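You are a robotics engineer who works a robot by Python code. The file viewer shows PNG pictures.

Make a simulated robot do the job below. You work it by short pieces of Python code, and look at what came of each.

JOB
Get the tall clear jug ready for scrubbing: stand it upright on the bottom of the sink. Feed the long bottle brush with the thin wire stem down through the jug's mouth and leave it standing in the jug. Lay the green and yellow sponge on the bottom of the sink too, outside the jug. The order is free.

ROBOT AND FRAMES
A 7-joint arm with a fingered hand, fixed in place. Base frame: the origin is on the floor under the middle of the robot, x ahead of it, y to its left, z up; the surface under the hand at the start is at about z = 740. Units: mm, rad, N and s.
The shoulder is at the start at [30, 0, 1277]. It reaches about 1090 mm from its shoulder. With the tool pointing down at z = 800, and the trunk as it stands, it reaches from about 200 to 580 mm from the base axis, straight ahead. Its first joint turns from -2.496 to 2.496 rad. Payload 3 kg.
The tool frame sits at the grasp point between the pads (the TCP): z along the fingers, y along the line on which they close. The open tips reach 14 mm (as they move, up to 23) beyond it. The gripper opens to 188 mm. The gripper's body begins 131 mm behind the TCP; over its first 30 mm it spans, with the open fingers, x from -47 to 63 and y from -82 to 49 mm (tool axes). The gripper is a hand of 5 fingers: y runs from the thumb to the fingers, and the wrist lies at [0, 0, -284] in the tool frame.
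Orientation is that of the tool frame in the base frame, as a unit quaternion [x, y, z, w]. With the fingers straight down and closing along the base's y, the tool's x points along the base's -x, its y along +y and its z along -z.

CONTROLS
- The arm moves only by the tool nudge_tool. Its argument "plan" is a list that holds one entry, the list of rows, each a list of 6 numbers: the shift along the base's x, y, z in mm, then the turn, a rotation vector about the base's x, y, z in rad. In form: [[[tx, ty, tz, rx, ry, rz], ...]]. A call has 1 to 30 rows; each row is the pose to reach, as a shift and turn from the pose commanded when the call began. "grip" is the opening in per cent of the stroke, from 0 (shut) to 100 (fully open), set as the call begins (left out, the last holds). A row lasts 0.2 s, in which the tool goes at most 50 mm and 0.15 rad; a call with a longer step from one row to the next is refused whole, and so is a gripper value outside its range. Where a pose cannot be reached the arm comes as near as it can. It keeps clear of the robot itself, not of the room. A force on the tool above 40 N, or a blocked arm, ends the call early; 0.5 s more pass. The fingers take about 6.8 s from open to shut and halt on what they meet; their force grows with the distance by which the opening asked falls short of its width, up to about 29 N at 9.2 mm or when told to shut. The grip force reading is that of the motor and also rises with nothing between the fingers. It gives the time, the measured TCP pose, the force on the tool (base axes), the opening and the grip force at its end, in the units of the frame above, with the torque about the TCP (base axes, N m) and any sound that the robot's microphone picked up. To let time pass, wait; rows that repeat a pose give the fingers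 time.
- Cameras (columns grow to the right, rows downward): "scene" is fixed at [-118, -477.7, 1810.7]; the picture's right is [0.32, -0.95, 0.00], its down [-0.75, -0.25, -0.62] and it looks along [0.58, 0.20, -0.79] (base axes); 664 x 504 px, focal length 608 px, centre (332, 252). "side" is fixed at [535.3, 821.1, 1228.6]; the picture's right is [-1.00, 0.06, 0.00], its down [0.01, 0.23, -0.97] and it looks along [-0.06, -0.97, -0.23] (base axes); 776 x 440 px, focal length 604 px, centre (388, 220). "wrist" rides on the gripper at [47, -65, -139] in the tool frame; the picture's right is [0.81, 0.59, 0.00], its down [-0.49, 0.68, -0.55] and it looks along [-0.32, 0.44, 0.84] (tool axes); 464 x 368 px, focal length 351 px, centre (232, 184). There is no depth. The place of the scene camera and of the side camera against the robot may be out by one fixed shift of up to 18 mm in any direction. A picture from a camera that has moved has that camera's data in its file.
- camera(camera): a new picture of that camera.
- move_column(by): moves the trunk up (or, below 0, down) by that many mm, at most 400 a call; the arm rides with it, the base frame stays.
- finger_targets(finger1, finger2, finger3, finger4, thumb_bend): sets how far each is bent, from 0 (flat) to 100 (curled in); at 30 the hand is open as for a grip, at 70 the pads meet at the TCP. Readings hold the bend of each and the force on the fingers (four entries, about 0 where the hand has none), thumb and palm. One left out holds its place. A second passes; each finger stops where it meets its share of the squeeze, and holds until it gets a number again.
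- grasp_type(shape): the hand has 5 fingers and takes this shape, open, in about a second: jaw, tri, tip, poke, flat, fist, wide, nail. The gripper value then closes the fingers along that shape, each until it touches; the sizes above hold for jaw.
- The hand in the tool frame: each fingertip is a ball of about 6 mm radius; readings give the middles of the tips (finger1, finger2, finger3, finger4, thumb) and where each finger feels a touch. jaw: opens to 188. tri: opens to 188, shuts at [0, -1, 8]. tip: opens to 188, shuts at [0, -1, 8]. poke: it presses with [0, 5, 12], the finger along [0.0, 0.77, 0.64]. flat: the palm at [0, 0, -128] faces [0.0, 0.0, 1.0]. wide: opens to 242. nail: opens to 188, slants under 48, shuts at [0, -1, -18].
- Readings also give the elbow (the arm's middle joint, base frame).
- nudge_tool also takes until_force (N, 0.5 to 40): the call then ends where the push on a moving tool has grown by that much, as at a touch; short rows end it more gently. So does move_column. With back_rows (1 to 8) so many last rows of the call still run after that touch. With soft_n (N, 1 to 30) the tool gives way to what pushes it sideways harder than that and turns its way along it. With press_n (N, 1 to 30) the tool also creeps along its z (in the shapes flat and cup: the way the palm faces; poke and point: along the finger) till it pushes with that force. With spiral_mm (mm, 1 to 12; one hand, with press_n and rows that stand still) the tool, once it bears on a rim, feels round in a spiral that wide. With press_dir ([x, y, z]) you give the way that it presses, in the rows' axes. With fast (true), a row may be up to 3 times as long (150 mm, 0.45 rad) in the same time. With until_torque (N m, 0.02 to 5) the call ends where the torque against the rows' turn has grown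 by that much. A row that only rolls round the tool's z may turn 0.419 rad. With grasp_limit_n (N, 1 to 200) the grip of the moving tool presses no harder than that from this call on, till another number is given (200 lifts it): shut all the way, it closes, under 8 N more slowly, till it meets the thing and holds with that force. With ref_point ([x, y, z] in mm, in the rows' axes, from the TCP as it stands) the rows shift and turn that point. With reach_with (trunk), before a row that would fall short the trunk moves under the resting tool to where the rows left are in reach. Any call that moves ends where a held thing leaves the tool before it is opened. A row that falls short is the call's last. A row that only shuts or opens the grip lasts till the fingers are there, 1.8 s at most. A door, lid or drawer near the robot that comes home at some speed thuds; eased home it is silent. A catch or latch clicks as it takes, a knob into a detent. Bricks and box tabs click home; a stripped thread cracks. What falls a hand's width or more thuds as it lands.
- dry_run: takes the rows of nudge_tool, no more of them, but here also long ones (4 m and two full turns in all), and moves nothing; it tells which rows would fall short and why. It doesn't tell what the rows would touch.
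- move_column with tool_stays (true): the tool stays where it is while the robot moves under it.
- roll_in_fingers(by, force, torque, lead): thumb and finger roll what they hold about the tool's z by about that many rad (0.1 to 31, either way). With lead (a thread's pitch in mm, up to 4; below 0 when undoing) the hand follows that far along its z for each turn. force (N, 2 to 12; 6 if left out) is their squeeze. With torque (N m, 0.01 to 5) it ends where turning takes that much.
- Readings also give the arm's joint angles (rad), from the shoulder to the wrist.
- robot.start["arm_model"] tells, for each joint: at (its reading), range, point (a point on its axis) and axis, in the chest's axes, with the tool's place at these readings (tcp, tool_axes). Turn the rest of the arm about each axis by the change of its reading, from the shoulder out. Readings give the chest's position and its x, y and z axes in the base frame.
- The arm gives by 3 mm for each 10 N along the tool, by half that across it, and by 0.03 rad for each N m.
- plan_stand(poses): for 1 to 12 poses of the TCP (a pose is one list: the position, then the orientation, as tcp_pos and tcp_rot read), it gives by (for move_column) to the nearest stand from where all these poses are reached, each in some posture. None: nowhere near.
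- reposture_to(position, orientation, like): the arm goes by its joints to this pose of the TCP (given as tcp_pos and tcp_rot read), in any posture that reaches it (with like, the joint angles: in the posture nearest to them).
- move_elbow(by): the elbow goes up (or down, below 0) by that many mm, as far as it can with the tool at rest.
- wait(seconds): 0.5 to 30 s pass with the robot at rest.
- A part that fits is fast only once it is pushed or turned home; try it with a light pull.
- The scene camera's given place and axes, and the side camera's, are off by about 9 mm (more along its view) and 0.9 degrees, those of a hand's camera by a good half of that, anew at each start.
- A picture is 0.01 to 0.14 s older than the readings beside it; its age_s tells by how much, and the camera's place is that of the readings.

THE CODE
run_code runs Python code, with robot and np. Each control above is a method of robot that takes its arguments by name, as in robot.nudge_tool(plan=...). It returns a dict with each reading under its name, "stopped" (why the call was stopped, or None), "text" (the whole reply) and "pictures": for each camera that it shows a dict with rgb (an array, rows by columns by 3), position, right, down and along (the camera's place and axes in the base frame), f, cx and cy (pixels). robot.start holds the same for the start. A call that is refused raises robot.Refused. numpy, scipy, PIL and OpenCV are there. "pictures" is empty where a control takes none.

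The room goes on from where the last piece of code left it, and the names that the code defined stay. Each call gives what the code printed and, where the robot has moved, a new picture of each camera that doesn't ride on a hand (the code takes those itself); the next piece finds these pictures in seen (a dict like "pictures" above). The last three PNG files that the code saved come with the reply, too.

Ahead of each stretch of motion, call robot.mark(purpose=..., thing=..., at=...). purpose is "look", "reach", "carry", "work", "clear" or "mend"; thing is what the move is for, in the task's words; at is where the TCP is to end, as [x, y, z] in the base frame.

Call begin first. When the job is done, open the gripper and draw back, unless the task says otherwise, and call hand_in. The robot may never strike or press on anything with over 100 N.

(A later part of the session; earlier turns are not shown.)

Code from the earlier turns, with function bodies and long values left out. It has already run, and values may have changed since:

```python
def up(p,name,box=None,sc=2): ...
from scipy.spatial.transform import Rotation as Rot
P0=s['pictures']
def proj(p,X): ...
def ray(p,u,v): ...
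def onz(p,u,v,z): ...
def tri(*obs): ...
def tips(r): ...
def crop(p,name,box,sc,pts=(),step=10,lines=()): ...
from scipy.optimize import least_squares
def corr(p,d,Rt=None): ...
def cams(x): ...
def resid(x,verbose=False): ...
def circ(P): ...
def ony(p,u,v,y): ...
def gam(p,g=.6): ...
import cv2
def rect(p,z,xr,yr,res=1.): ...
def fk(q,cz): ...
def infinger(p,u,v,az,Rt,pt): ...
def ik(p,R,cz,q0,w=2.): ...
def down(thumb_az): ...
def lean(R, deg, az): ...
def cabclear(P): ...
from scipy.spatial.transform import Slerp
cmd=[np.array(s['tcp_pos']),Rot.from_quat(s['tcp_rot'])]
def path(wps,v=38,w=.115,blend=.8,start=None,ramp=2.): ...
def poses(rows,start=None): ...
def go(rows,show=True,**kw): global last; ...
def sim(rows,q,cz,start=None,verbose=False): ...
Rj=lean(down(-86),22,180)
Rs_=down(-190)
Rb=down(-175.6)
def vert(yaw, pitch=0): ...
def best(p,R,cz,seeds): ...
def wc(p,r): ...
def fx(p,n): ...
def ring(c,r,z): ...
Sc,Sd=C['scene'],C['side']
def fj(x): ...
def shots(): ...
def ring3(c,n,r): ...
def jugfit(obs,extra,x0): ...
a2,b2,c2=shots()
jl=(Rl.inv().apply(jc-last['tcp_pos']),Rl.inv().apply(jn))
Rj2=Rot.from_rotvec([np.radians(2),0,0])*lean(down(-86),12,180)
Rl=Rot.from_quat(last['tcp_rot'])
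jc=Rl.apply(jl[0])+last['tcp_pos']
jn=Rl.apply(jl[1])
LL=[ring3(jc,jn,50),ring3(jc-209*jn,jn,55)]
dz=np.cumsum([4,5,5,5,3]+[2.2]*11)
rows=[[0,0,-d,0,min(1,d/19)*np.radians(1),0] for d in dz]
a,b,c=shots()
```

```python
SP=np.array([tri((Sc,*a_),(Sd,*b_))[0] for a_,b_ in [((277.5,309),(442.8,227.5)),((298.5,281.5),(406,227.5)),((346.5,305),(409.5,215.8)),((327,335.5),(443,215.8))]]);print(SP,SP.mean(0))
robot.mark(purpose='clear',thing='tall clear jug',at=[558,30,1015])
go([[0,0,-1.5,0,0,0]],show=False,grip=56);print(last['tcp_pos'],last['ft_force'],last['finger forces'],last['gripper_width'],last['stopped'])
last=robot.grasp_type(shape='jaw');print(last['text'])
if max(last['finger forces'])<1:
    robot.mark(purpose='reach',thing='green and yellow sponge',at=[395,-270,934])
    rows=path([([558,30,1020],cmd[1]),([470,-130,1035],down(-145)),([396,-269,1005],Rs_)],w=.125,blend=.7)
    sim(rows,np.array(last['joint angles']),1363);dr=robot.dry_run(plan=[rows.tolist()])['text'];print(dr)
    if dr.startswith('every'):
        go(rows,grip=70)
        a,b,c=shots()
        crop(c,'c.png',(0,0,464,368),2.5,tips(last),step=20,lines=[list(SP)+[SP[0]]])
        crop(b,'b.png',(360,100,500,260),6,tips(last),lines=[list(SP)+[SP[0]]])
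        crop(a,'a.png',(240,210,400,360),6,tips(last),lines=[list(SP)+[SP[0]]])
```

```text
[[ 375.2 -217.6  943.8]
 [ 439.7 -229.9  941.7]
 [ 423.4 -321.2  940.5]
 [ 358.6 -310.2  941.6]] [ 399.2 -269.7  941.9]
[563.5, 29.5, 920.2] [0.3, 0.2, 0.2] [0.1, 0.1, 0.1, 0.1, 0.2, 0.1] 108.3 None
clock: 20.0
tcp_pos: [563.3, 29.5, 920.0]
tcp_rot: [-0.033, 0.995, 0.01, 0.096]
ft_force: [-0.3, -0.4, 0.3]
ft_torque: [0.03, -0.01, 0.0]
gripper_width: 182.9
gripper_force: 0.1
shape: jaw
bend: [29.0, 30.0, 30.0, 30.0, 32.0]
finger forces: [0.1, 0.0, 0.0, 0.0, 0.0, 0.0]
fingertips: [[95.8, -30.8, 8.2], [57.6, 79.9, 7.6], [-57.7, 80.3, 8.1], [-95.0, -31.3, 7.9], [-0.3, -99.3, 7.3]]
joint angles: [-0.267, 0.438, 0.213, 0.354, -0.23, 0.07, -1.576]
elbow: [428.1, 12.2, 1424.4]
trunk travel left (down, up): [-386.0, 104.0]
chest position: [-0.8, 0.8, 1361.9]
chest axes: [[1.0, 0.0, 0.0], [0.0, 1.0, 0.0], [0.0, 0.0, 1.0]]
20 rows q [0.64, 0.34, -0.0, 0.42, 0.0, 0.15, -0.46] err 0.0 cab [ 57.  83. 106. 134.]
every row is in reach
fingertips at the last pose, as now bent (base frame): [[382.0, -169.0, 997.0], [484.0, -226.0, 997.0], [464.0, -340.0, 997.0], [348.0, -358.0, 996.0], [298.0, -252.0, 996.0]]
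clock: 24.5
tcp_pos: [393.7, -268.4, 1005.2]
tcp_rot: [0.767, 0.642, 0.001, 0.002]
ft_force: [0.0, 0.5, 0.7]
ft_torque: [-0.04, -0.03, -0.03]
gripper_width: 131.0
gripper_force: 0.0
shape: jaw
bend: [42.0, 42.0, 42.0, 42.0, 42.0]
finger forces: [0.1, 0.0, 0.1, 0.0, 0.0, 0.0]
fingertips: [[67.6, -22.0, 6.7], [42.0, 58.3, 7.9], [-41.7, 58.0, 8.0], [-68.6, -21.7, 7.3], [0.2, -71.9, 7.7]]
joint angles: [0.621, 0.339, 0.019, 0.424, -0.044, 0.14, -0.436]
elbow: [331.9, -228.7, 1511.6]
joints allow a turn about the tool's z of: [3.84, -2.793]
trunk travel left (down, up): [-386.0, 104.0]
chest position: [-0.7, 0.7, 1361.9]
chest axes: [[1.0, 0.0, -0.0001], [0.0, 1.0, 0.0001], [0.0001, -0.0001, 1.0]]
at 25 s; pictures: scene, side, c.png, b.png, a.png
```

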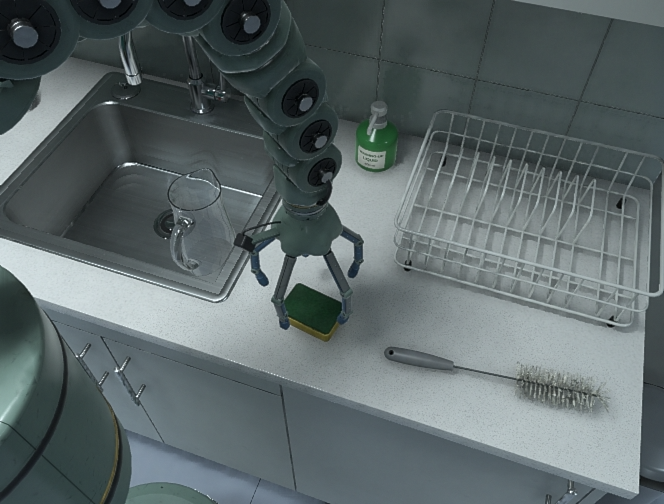

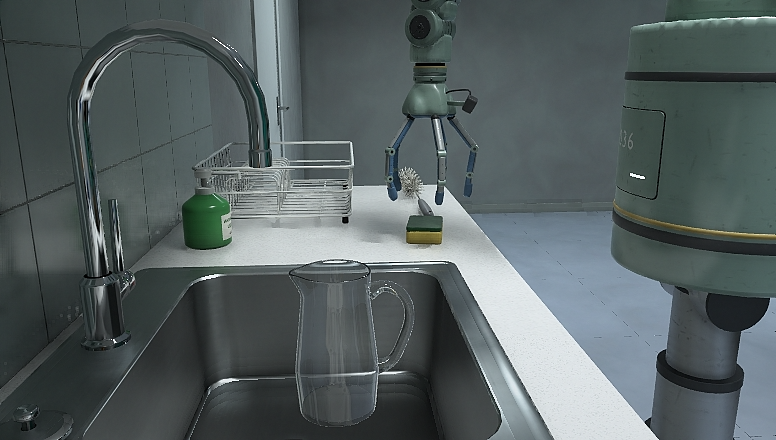

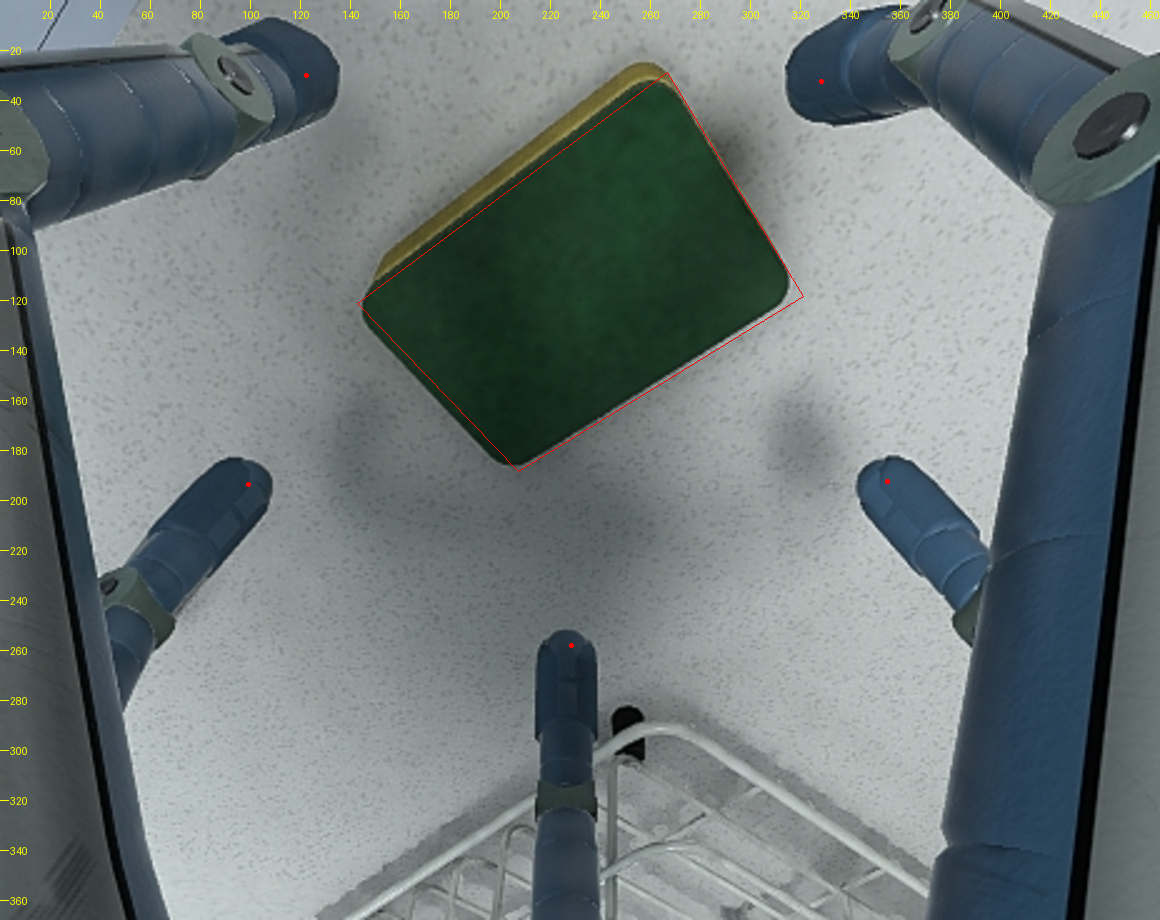

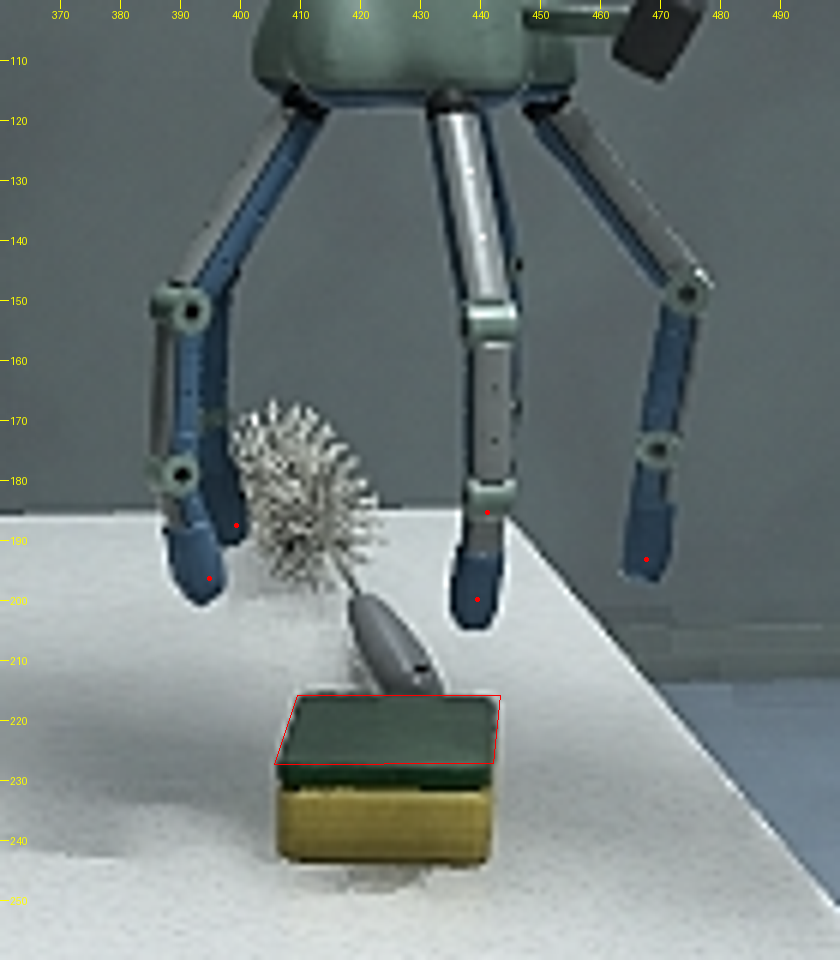

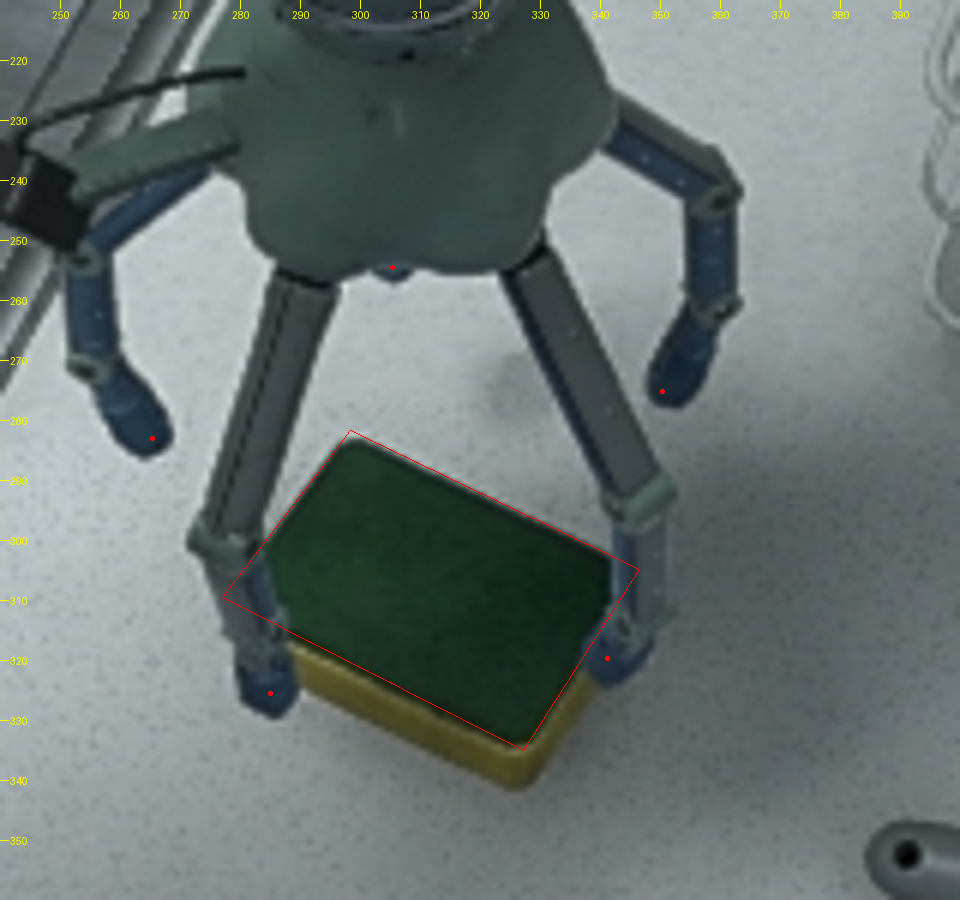

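```python
cmd[0]=np.array(last['tcp_pos'])
go(path([([395,-269.7,932],Rs_)],v=22),show=False,grip=62);print(last['tcp_pos'],last['ft_force'],last['finger forces'],last['stopped'])
if not last['stopped'] and max(last['finger forces'])<1:
    go(np.zeros((1,6)),grip=0,grasp_limit_n=8)
a,b,c=shots()
crop(c,'c.png',(0,0,464,368),2,tips(last),step=20,lines=[list(SP)+[SP[0]]])
```

```text
[396.7, -268.7, 930.4] [0.0, 0.5, 0.2] [0.0, 0.0, 0.0, 0.0, 0.1, 0.1] None
clock: 30.2
tcp_pos: [396.9, -268.8, 930.5]
tcp_rot: [0.767, 0.642, 0.002, 0.003]
ft_force: [-0.6, -0.1, 0.6]
mean force: [-0.1, 0.11, -0.03]
ft_torque: [-0.02, 0.0, -0.03]
gripper_width: 51.2
gripper_force: 8.4
shape: jaw
bend: [55.0, 59.0, 59.0, 55.0, 63.0]
finger forces: [0.0, 0.1, 0.1, 0.0, 0.0, 0.0]
fingertips: [[41.2, -13.9, 7.2], [20.3, 27.1, 4.8], [-19.3, 26.3, 5.5], [-38.8, -13.8, 6.2], [0.1, -21.0, 5.8]]
joint angles: [0.611, 0.412, 0.024, 0.394, -0.047, 0.11, -0.438]
elbow: [347.3, -235.3, 1445.6]
joints allow a turn about the tool's z of: [3.665, -2.618]
trunk travel left (down, up): [-386.0, 104.0]
chest position: [-0.8, 0.8, 1361.9]
chest axes: [[1.0, 0.0, 0.0], [0.0, 1.0, 0.0], [0.0, 0.0, 1.0]]
at 30 s; pictures: scene, side, c.png
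```

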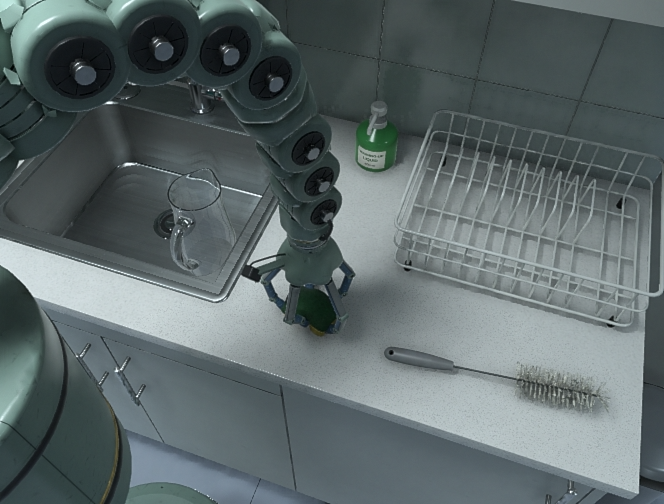

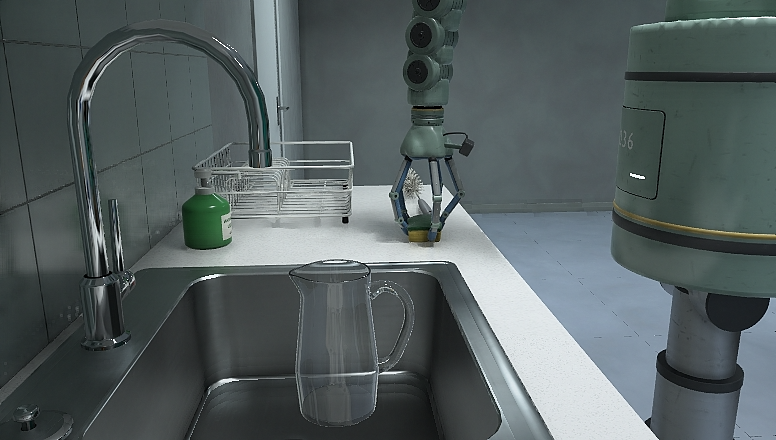

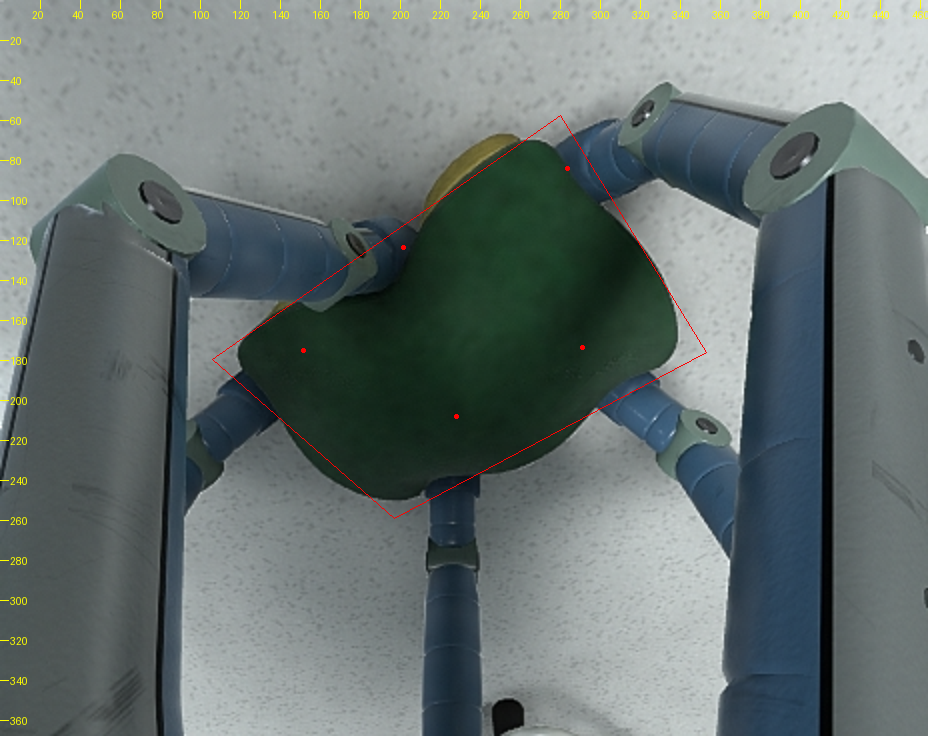

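```python
robot.mark(purpose='carry',thing='green and yellow sponge',at=[525,235,764])
Rp=down(-165)
rows=path([([398,-262,1005],Rs_),([462,30,1020],down(-178)),([515,200,990],down(-168)),([525,235,920],Rp),([525,235,778],Rp)],v=40)
sim(rows,np.array(last['joint angles']),1362);dr=robot.dry_run(plan=[np.r_[rows,[rows[-1]-[0,0,18,0,0,0]]].tolist()])['text'];print(dr)
if dr.startswith('every'):
    go(rows)
    a,b,c=shots()
    crop(c,'c.png',(0,0,464,368),2,tips(last),step=20)
    crop(gam(a),'a.png',(20,120,240,300),5,tips(last))
```

```text
22 rows q [-0.44, 0.65, -0.0, 0.11, -0.0, 0.25, 0.18] err 5.8 cab [ 65.  85. 106. 132.]
would fall short: row 22, 23 (row 22: joint 2 at its end (1 is at the shoulder); short by 6.0 mm and 0.0 rad; the last pose is in reach with the trunk moved by -50.0 mm; with reach_with the robot looks for a place from which the rows are in reach)
fingertips at the last pose, as now bent (base frame): [[504.0, 269.0, 752.0], [548.0, 259.0, 754.0], [556.0, 223.0, 754.0], [525.0, 194.0, 752.0], [507.0, 229.0, 753.0]]
at 30 s; pictures: scene, side
```

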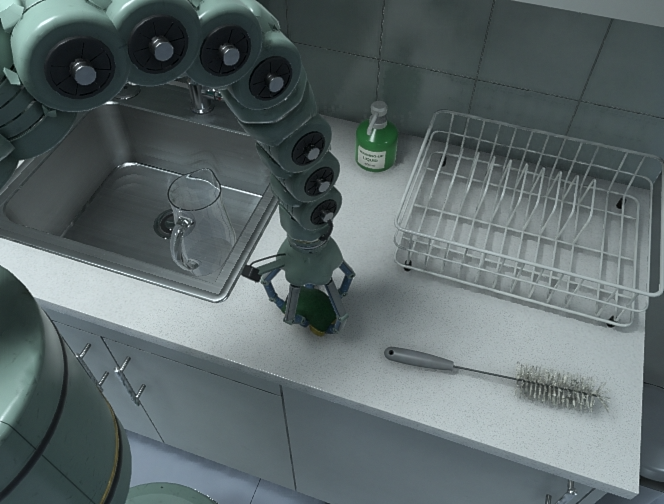

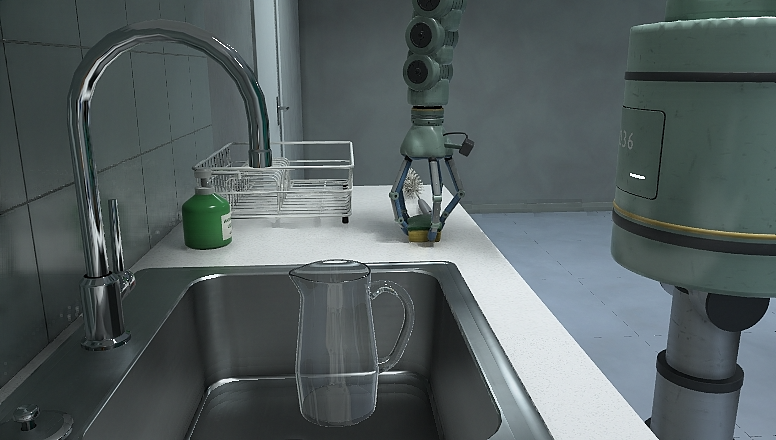

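```python
for cz in(1310,1280,1250):
    st=[np.array([372,-456,925.]),Rb];q,e=best(st[0],Rb,cz,[np.array(last['joint angles'])]);print(cz,np.round(q,2).tolist(),e)
    for yaw in(45,55):
        Rv=vert(yaw);sl=Slerp([0,1],Rot.concatenate([Rb,Rv]))
        rows=path([([380,-450,1000],sl(.03)),([480,-320,1150],sl(.4)),([540,-130,1255],sl(.85)),([564,29,1265],Rv)],start=st)
        q1=sim(rows,q,cz,st);s2_=list(poses(rows,st)[-1])
        sim(path([([564,29,1100],Rv),([590,55,1025],vert(yaw,12))],start=s2_),q1,cz,s2_)
```

```text
1310 [0.88, 0.46, 0.03, 0.22, -0.02, 0.3, -1.02] 0.002509242099267678
21 rows q [0.39, 0.29, 0.61, 0.51, 0.8, 0.32, -1.26] err 0.0 cab [134. 157. 155. 143.]
9 rows q [-0.06, 0.5, 0.56, 0.38, 1.27, 0.44, -1.46] err 0.0 cab [204. 181. 164. 151.]
21 rows q [0.39, 0.32, 0.42, 0.44, 0.95, 0.44, -1.15] err 0.0 cab [118. 140. 155. 143.]
9 rows q [0.11, 0.52, 0.39, 0.33, 1.26, 0.48, -1.32] err 0.0 cab [204. 181. 164. 151.]
1280 [0.89, 0.44, 0.03, 0.23, -0.02, 0.31, -1.01] 0.000924659953782749
21 rows q [0.41, 0.26, 0.62, 0.52, 0.76, 0.3, -1.19] err 0.0 cab [134. 157. 155. 143.]
9 rows q [-0.03, 0.46, 0.6, 0.4, 1.15, 0.41, -1.44] err 0.0 cab [204. 181. 164. 151.]
21 rows q [0.39, 0.3, 0.43, 0.45, 0.92, 0.43, -1.08] err 0.0 cab [119. 140. 155. 143.]
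9 rows q [0.1, 0.48, 0.42, 0.35, 1.17, 0.46, -1.29] err 0.0 cab [204. 181. 164. 151.]
1250 [0.85, 0.41, 0.06, 0.23, -0.05, 0.32, -1.02] 0.0012977106155665212
21 rows q [0.43, 0.23, 0.63, 0.53, 0.73, 0.29, -1.1] err 0.0 cab [135. 157. 155. 143.]
9 rows q [0.02, 0.42, 0.62, 0.42, 1.06, 0.37, -1.42] err 0.0 cab [204. 181. 164. 151.]
21 rows q [0.45, 0.27, 0.37, 0.46, 0.99, 0.43, -1.05] err 0.0 cab [120. 140. 155. 143.]
9 rows q [0.18, 0.45, 0.39, 0.38, 1.14, 0.43, -1.29] err 0.0 cab [204. 181. 164. 151.]
at 30 s; pictures: none, as the robot has not moved
```

```python
robot.mark(purpose='carry',thing='green and yellow sponge',at=[525,235,764])
cmd[0]=np.array(last['tcp_pos'])
rows=path([([398,-262,1005],Rs_),([462,30,1020],down(-178)),([515,200,990],down(-168)),([525,235,920],Rp),([525,235,852],Rp)],v=40)
dr=robot.dry_run(plan=[rows.tolist()])['text'];print(dr)
if dr.startswith('every'):
    go(rows)
    if not last['stopped']:
        last=robot.move_column(by=-75);print(last['text']);cmd[0]=np.array(last['tcp_pos'])
    a,b,c=shots()
    crop(c,'c.png',(0,0,464,368),2,tips(last),step=20)
    crop(gam(a),'a.png',(20,120,240,300),5,tips(last))
```

```text
every row is in reach
fingertips at the last pose, as now bent (base frame): [[502.0, 268.0, 846.0], [546.0, 258.0, 847.0], [554.0, 222.0, 847.0], [523.0, 193.0, 846.0], [506.0, 228.0, 847.0]]
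clock: 34.8
tcp_pos: [525.0, 233.5, 852.3]
tcp_rot: [0.609, 0.793, 0.003, -0.001]
ft_force: [0.1, 0.0, -0.4]
ft_torque: [0.01, -0.04, -0.03]
gripper_width: 39.8
gripper_force: 8.1
shape: jaw
bend: [57.0, 61.0, 61.0, 58.0, 65.0]
finger forces: [0.1, 0.1, 0.0, 0.1, 0.0, 0.0]
fingertips: [[35.8, -12.4, 6.2], [17.3, 23.0, 5.7], [-15.2, 21.5, 6.4], [-33.0, -11.5, 6.3], [0.2, -14.9, 5.9]]
joint angles: [-0.143, 0.572, -0.201, 0.166, -0.077, 0.255, 0.335]
elbow: [415.4, 157.8, 1330.8]
joints allow a turn about the tool's z of: [3.142, -3.491]
trunk travel left (down, up): [-386.0, 104.0]
chest position: [-0.7, 0.8, 1361.9]
chest axes: [[1.0, 0.0, -0.0001], [0.0, 1.0, 0.0], [0.0001, 0.0, 1.0]]
clock: 36.3
tcp_pos: [524.6, 233.5, 778.2]
tcp_rot: [0.609, 0.793, 0.003, -0.001]
ft_force: [0.0, 0.1, 0.3]
ft_torque: [-0.02, 0.01, -0.01]
gripper_width: 38.9
gripper_force: 7.5
shape: jaw
bend: [57.0, 61.0, 61.0, 58.0, 66.0]
finger forces: [0.1, 0.0, 0.1, 0.0, 0.0, 0.0]
fingertips: [[34.8, -11.0, 7.0], [17.3, 23.0, 5.7], [-15.2, 21.5, 6.4], [-33.0, -11.5, 6.3], [-0.6, -14.2, 6.0]]
joint angles: [-0.119, 0.574, -0.216, 0.164, -0.086, 0.258, 0.349]
elbow: [419.1, 157.3, 1255.8]
trunk travel left (down, up): [-311.0, 179.0]
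chest position: [1.0, -0.6, 1288.1]
chest axes: [[1.0, 0.0, 0.0], [0.0, 1.0, 0.0001], [0.0, -0.0001, 1.0]]
at 36 s; pictures: scene, side, c.png, a.png
```

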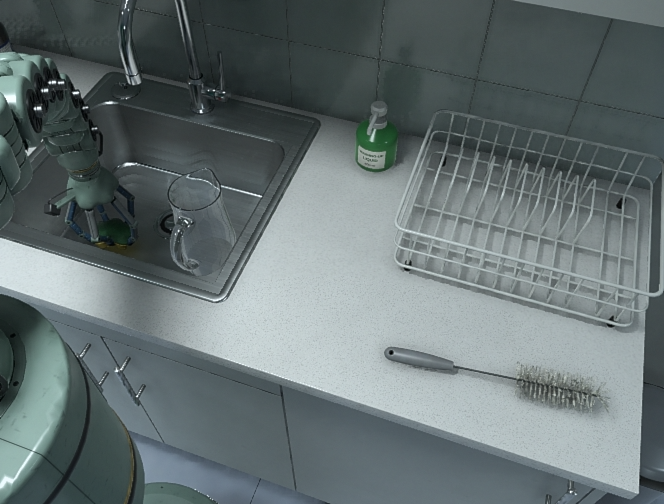

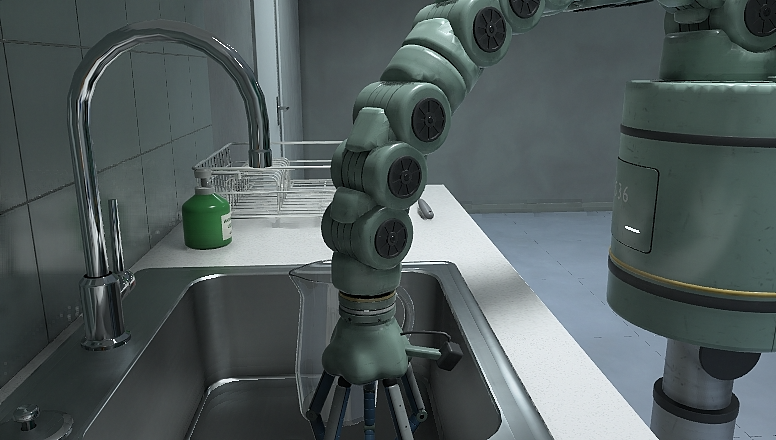

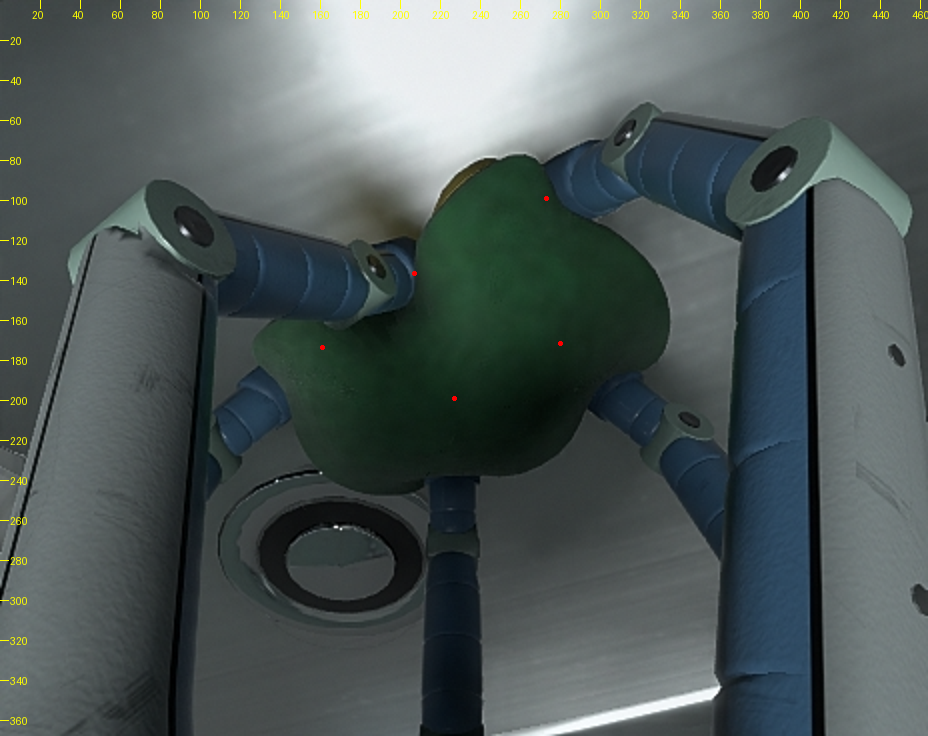

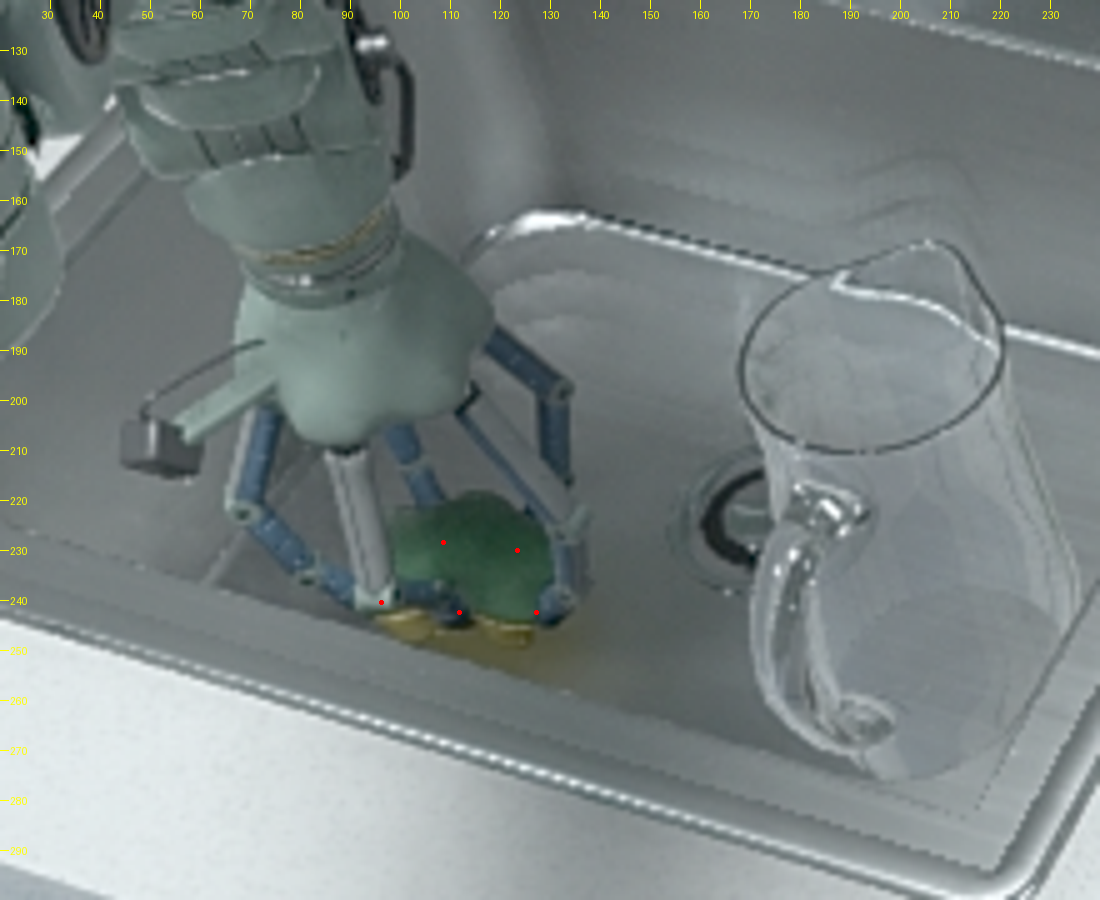

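```python
go([[0,0,-d,0,0,0] for d in(4,8,11.5,14)],show=False,until_force=4);print(last['tcp_pos'],last['ft_force'],last['stopped'])
robot.mark(purpose='clear',thing='green and yellow sponge',at=[520,225,960])
go(np.zeros((1,6)),grip=64)
a,b,c=shots()
crop(c,'c.png',(0,0,464,368),2,tips(last),step=20)
BH=[tri((Sc,391.2,352.3),(Sd,430.2,211.3))[0],tri((Sc,453.4,366.4),(Sd,420,200))[0]];print(BH)
crop(a,'a.png',(375,335,475,385),12,BH)
crop(fx(P0['side'],'side'),'b.png',(390,160,450,225),14,BH)
```

```text
[524.6, 234.7, 763.8] [0.4, 0.0, -0.9] None
clock: 38.8
tcp_pos: [525.0, 234.8, 764.0]
tcp_rot: [0.609, 0.793, 0.003, -0.001]
ft_force: [-0.5, -0.4, 0.2]
mean force: [-0.13, -0.03, -0.05]
ft_torque: [0.0, -0.02, 0.01]
gripper_width: 121.9
gripper_force: 0.0
shape: jaw
bend: [44.0, 44.0, 44.0, 44.0, 44.0]
finger forces: [0.0, 0.1, 0.0, 0.0, 0.1, 0.0]
fingertips: [[63.8, -20.8, 7.3], [40.4, 54.2, 7.1], [-39.0, 53.6, 8.2], [-62.5, -21.4, 6.6], [0.2, -66.9, 7.8]]
joint angles: [-0.129, 0.592, -0.206, 0.15, -0.11, 0.26, 0.351]
elbow: [420.9, 159.5, 1242.2]
joints allow a turn about the tool's z of: [3.142, -3.491]
trunk travel left (down, up): [-311.0, 179.0]
chest position: [1.0, -0.5, 1288.1]
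chest axes: [[1.0, 0.0, 0.0], [0.0, 1.0, 0.0], [0.0, 0.0, 1.0]]
[array([ 370.4, -413.6,  926.9]), array([ 379.1, -512.5,  929.4])]
at 39 s; pictures: scene, side, c.png, a.png, b.png
```

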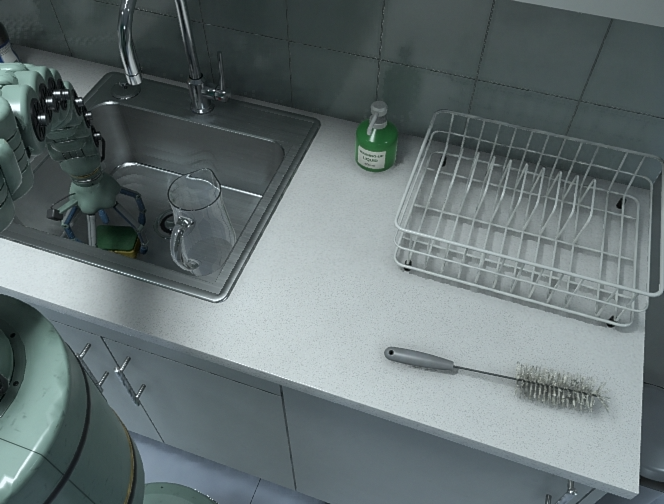

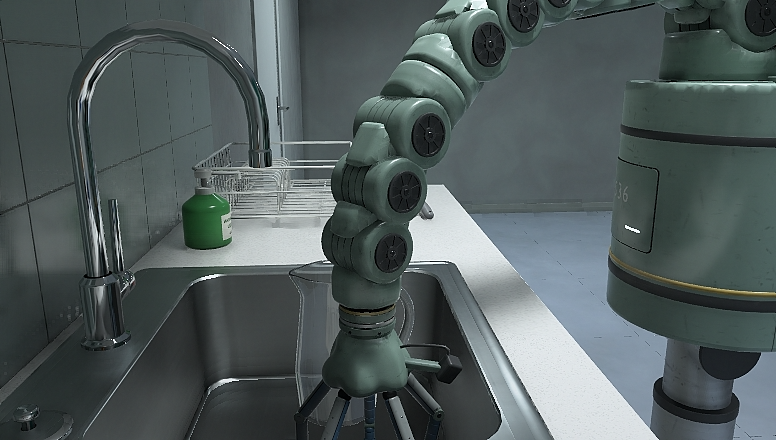

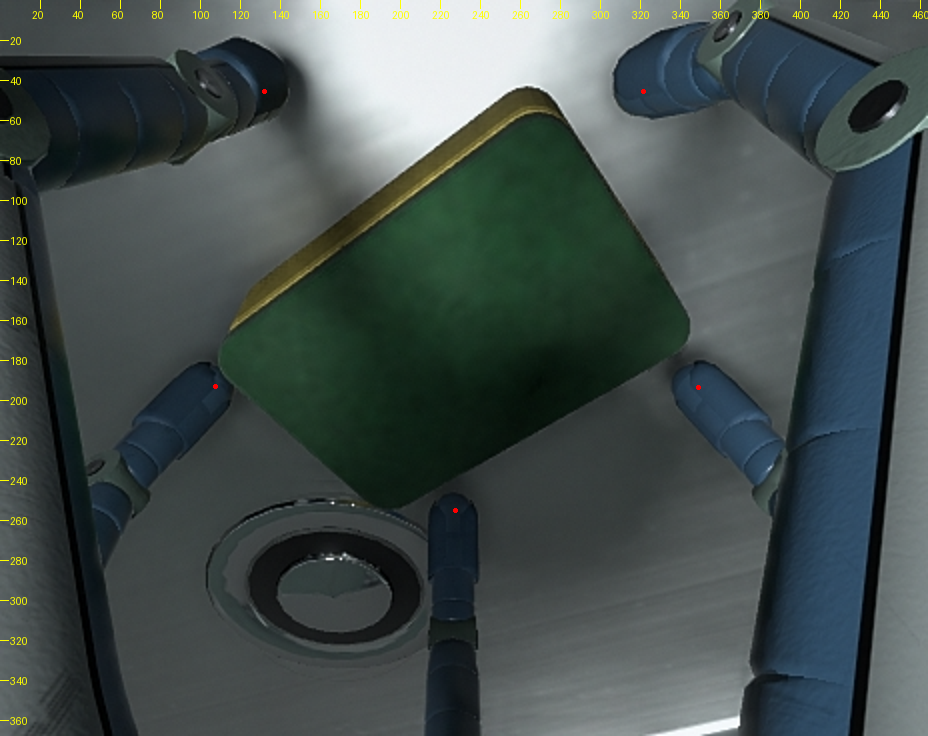

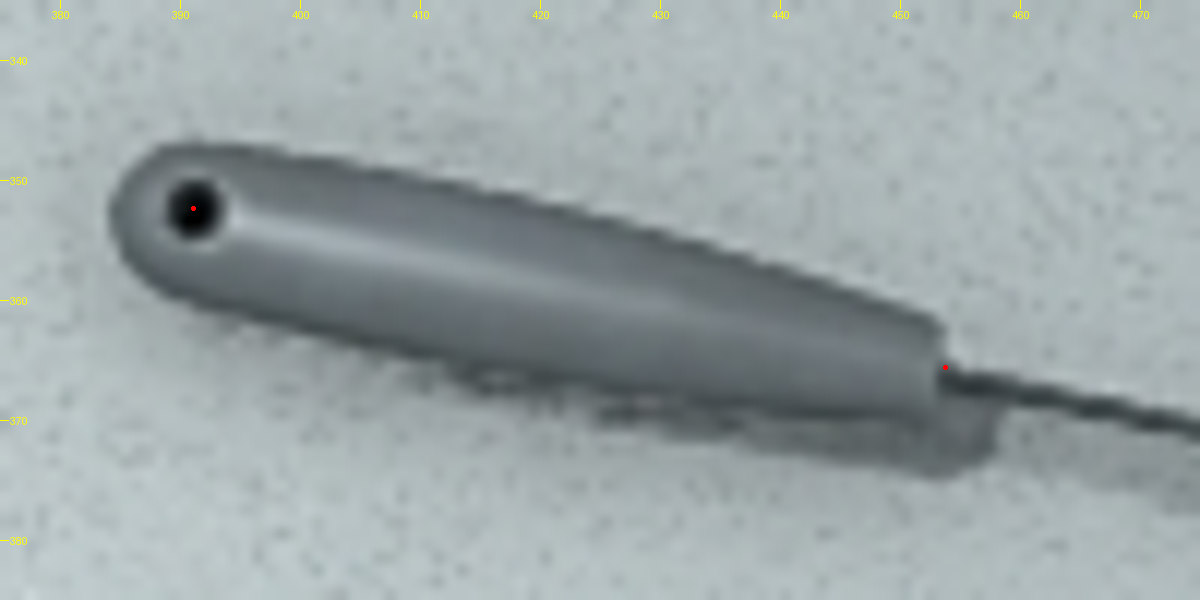

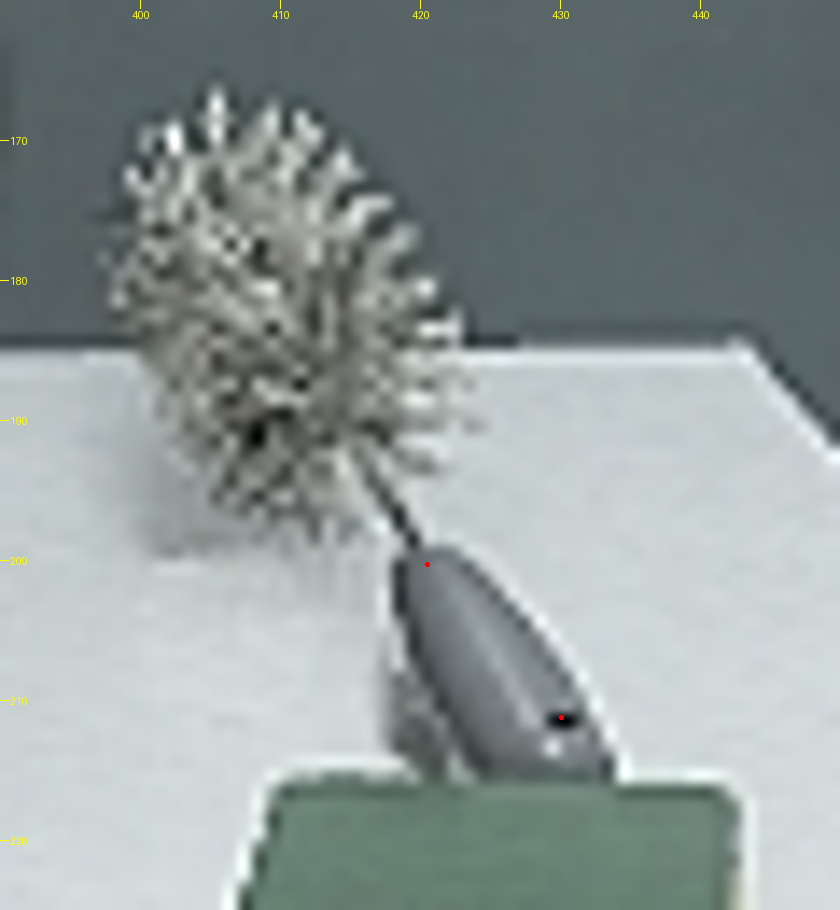

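```python
cmd[0]=np.array(last['tcp_pos'])
Rb=lean(down(-175),4.5,95)
robot.mark(purpose='reach',thing='long bottle brush',at=[368,-455,929])
rows=path([([525,235,900],Rp),([505,195,1000],down(-167)),([450,30,1025],down(-170)),([385,-360,1020],Rb),([368,-455,985],Rb)],v=42)
sim(rows,np.array(last['joint angles']),1288);dr=robot.dry_run(plan=[rows.tolist()])['text'];print(dr)
if dr.startswith('every'):
    go(rows)
    a,b,c=shots()
    crop(c,'c.png',(0,0,464,368),3,list(tips(last))+BH,step=20)
    crop(a,'a.png',(340,260,630,430),4,list(tips(last))+BH)
    crop(b,'b.png',(370,150,480,240),10,list(tips(last))+BH)
```

```text
24 rows q [0.73, 0.37, 0.15, 0.28, -0.23, 0.28, -0.95] err 0.0 cab [ 77.  96. 116. 139.]
every row is in reach
fingertips at the last pose, as now bent (base frame): [[341.0, -395.0, 973.0], [418.0, -414.0, 974.0], [425.0, -491.0, 980.0], [352.0, -521.0, 983.0], [301.0, -463.0, 976.0]]
clock: 44.1
tcp_pos: [368.1, -457.1, 985.9]
tcp_rot: [0.676, 0.736, -0.024, 0.03]
ft_force: [-0.7, 0.6, -0.3]
ft_torque: [-0.05, -0.01, -0.02]
gripper_width: 121.5
gripper_force: 0.0
shape: jaw
bend: [44.0, 44.0, 44.0, 44.0, 44.0]
finger forces: [0.1, 0.0, 0.0, 0.0, 0.0, 0.1]
fingertips: [[63.8, -20.8, 7.3], [39.7, 54.2, 8.2], [-39.0, 53.6, 8.2], [-62.5, -21.4, 6.6], [0.2, -66.9, 7.8]]
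joint angles: [0.812, 0.372, 0.086, 0.279, -0.145, 0.279, -0.962]
elbow: [275.7, -320.0, 1446.6]
joints allow a turn about the tool's z of: [3.84, -1.92]
trunk travel left (down, up): [-311.0, 179.0]
chest position: [0.9, -0.4, 1288.5]
chest axes: [[1.0, 0.0, 0.0001], [0.0, 1.0, 0.0], [-0.0001, 0.0, 1.0]]
at 44 s; pictures: scene, side, c.png, a.png, b.png
```

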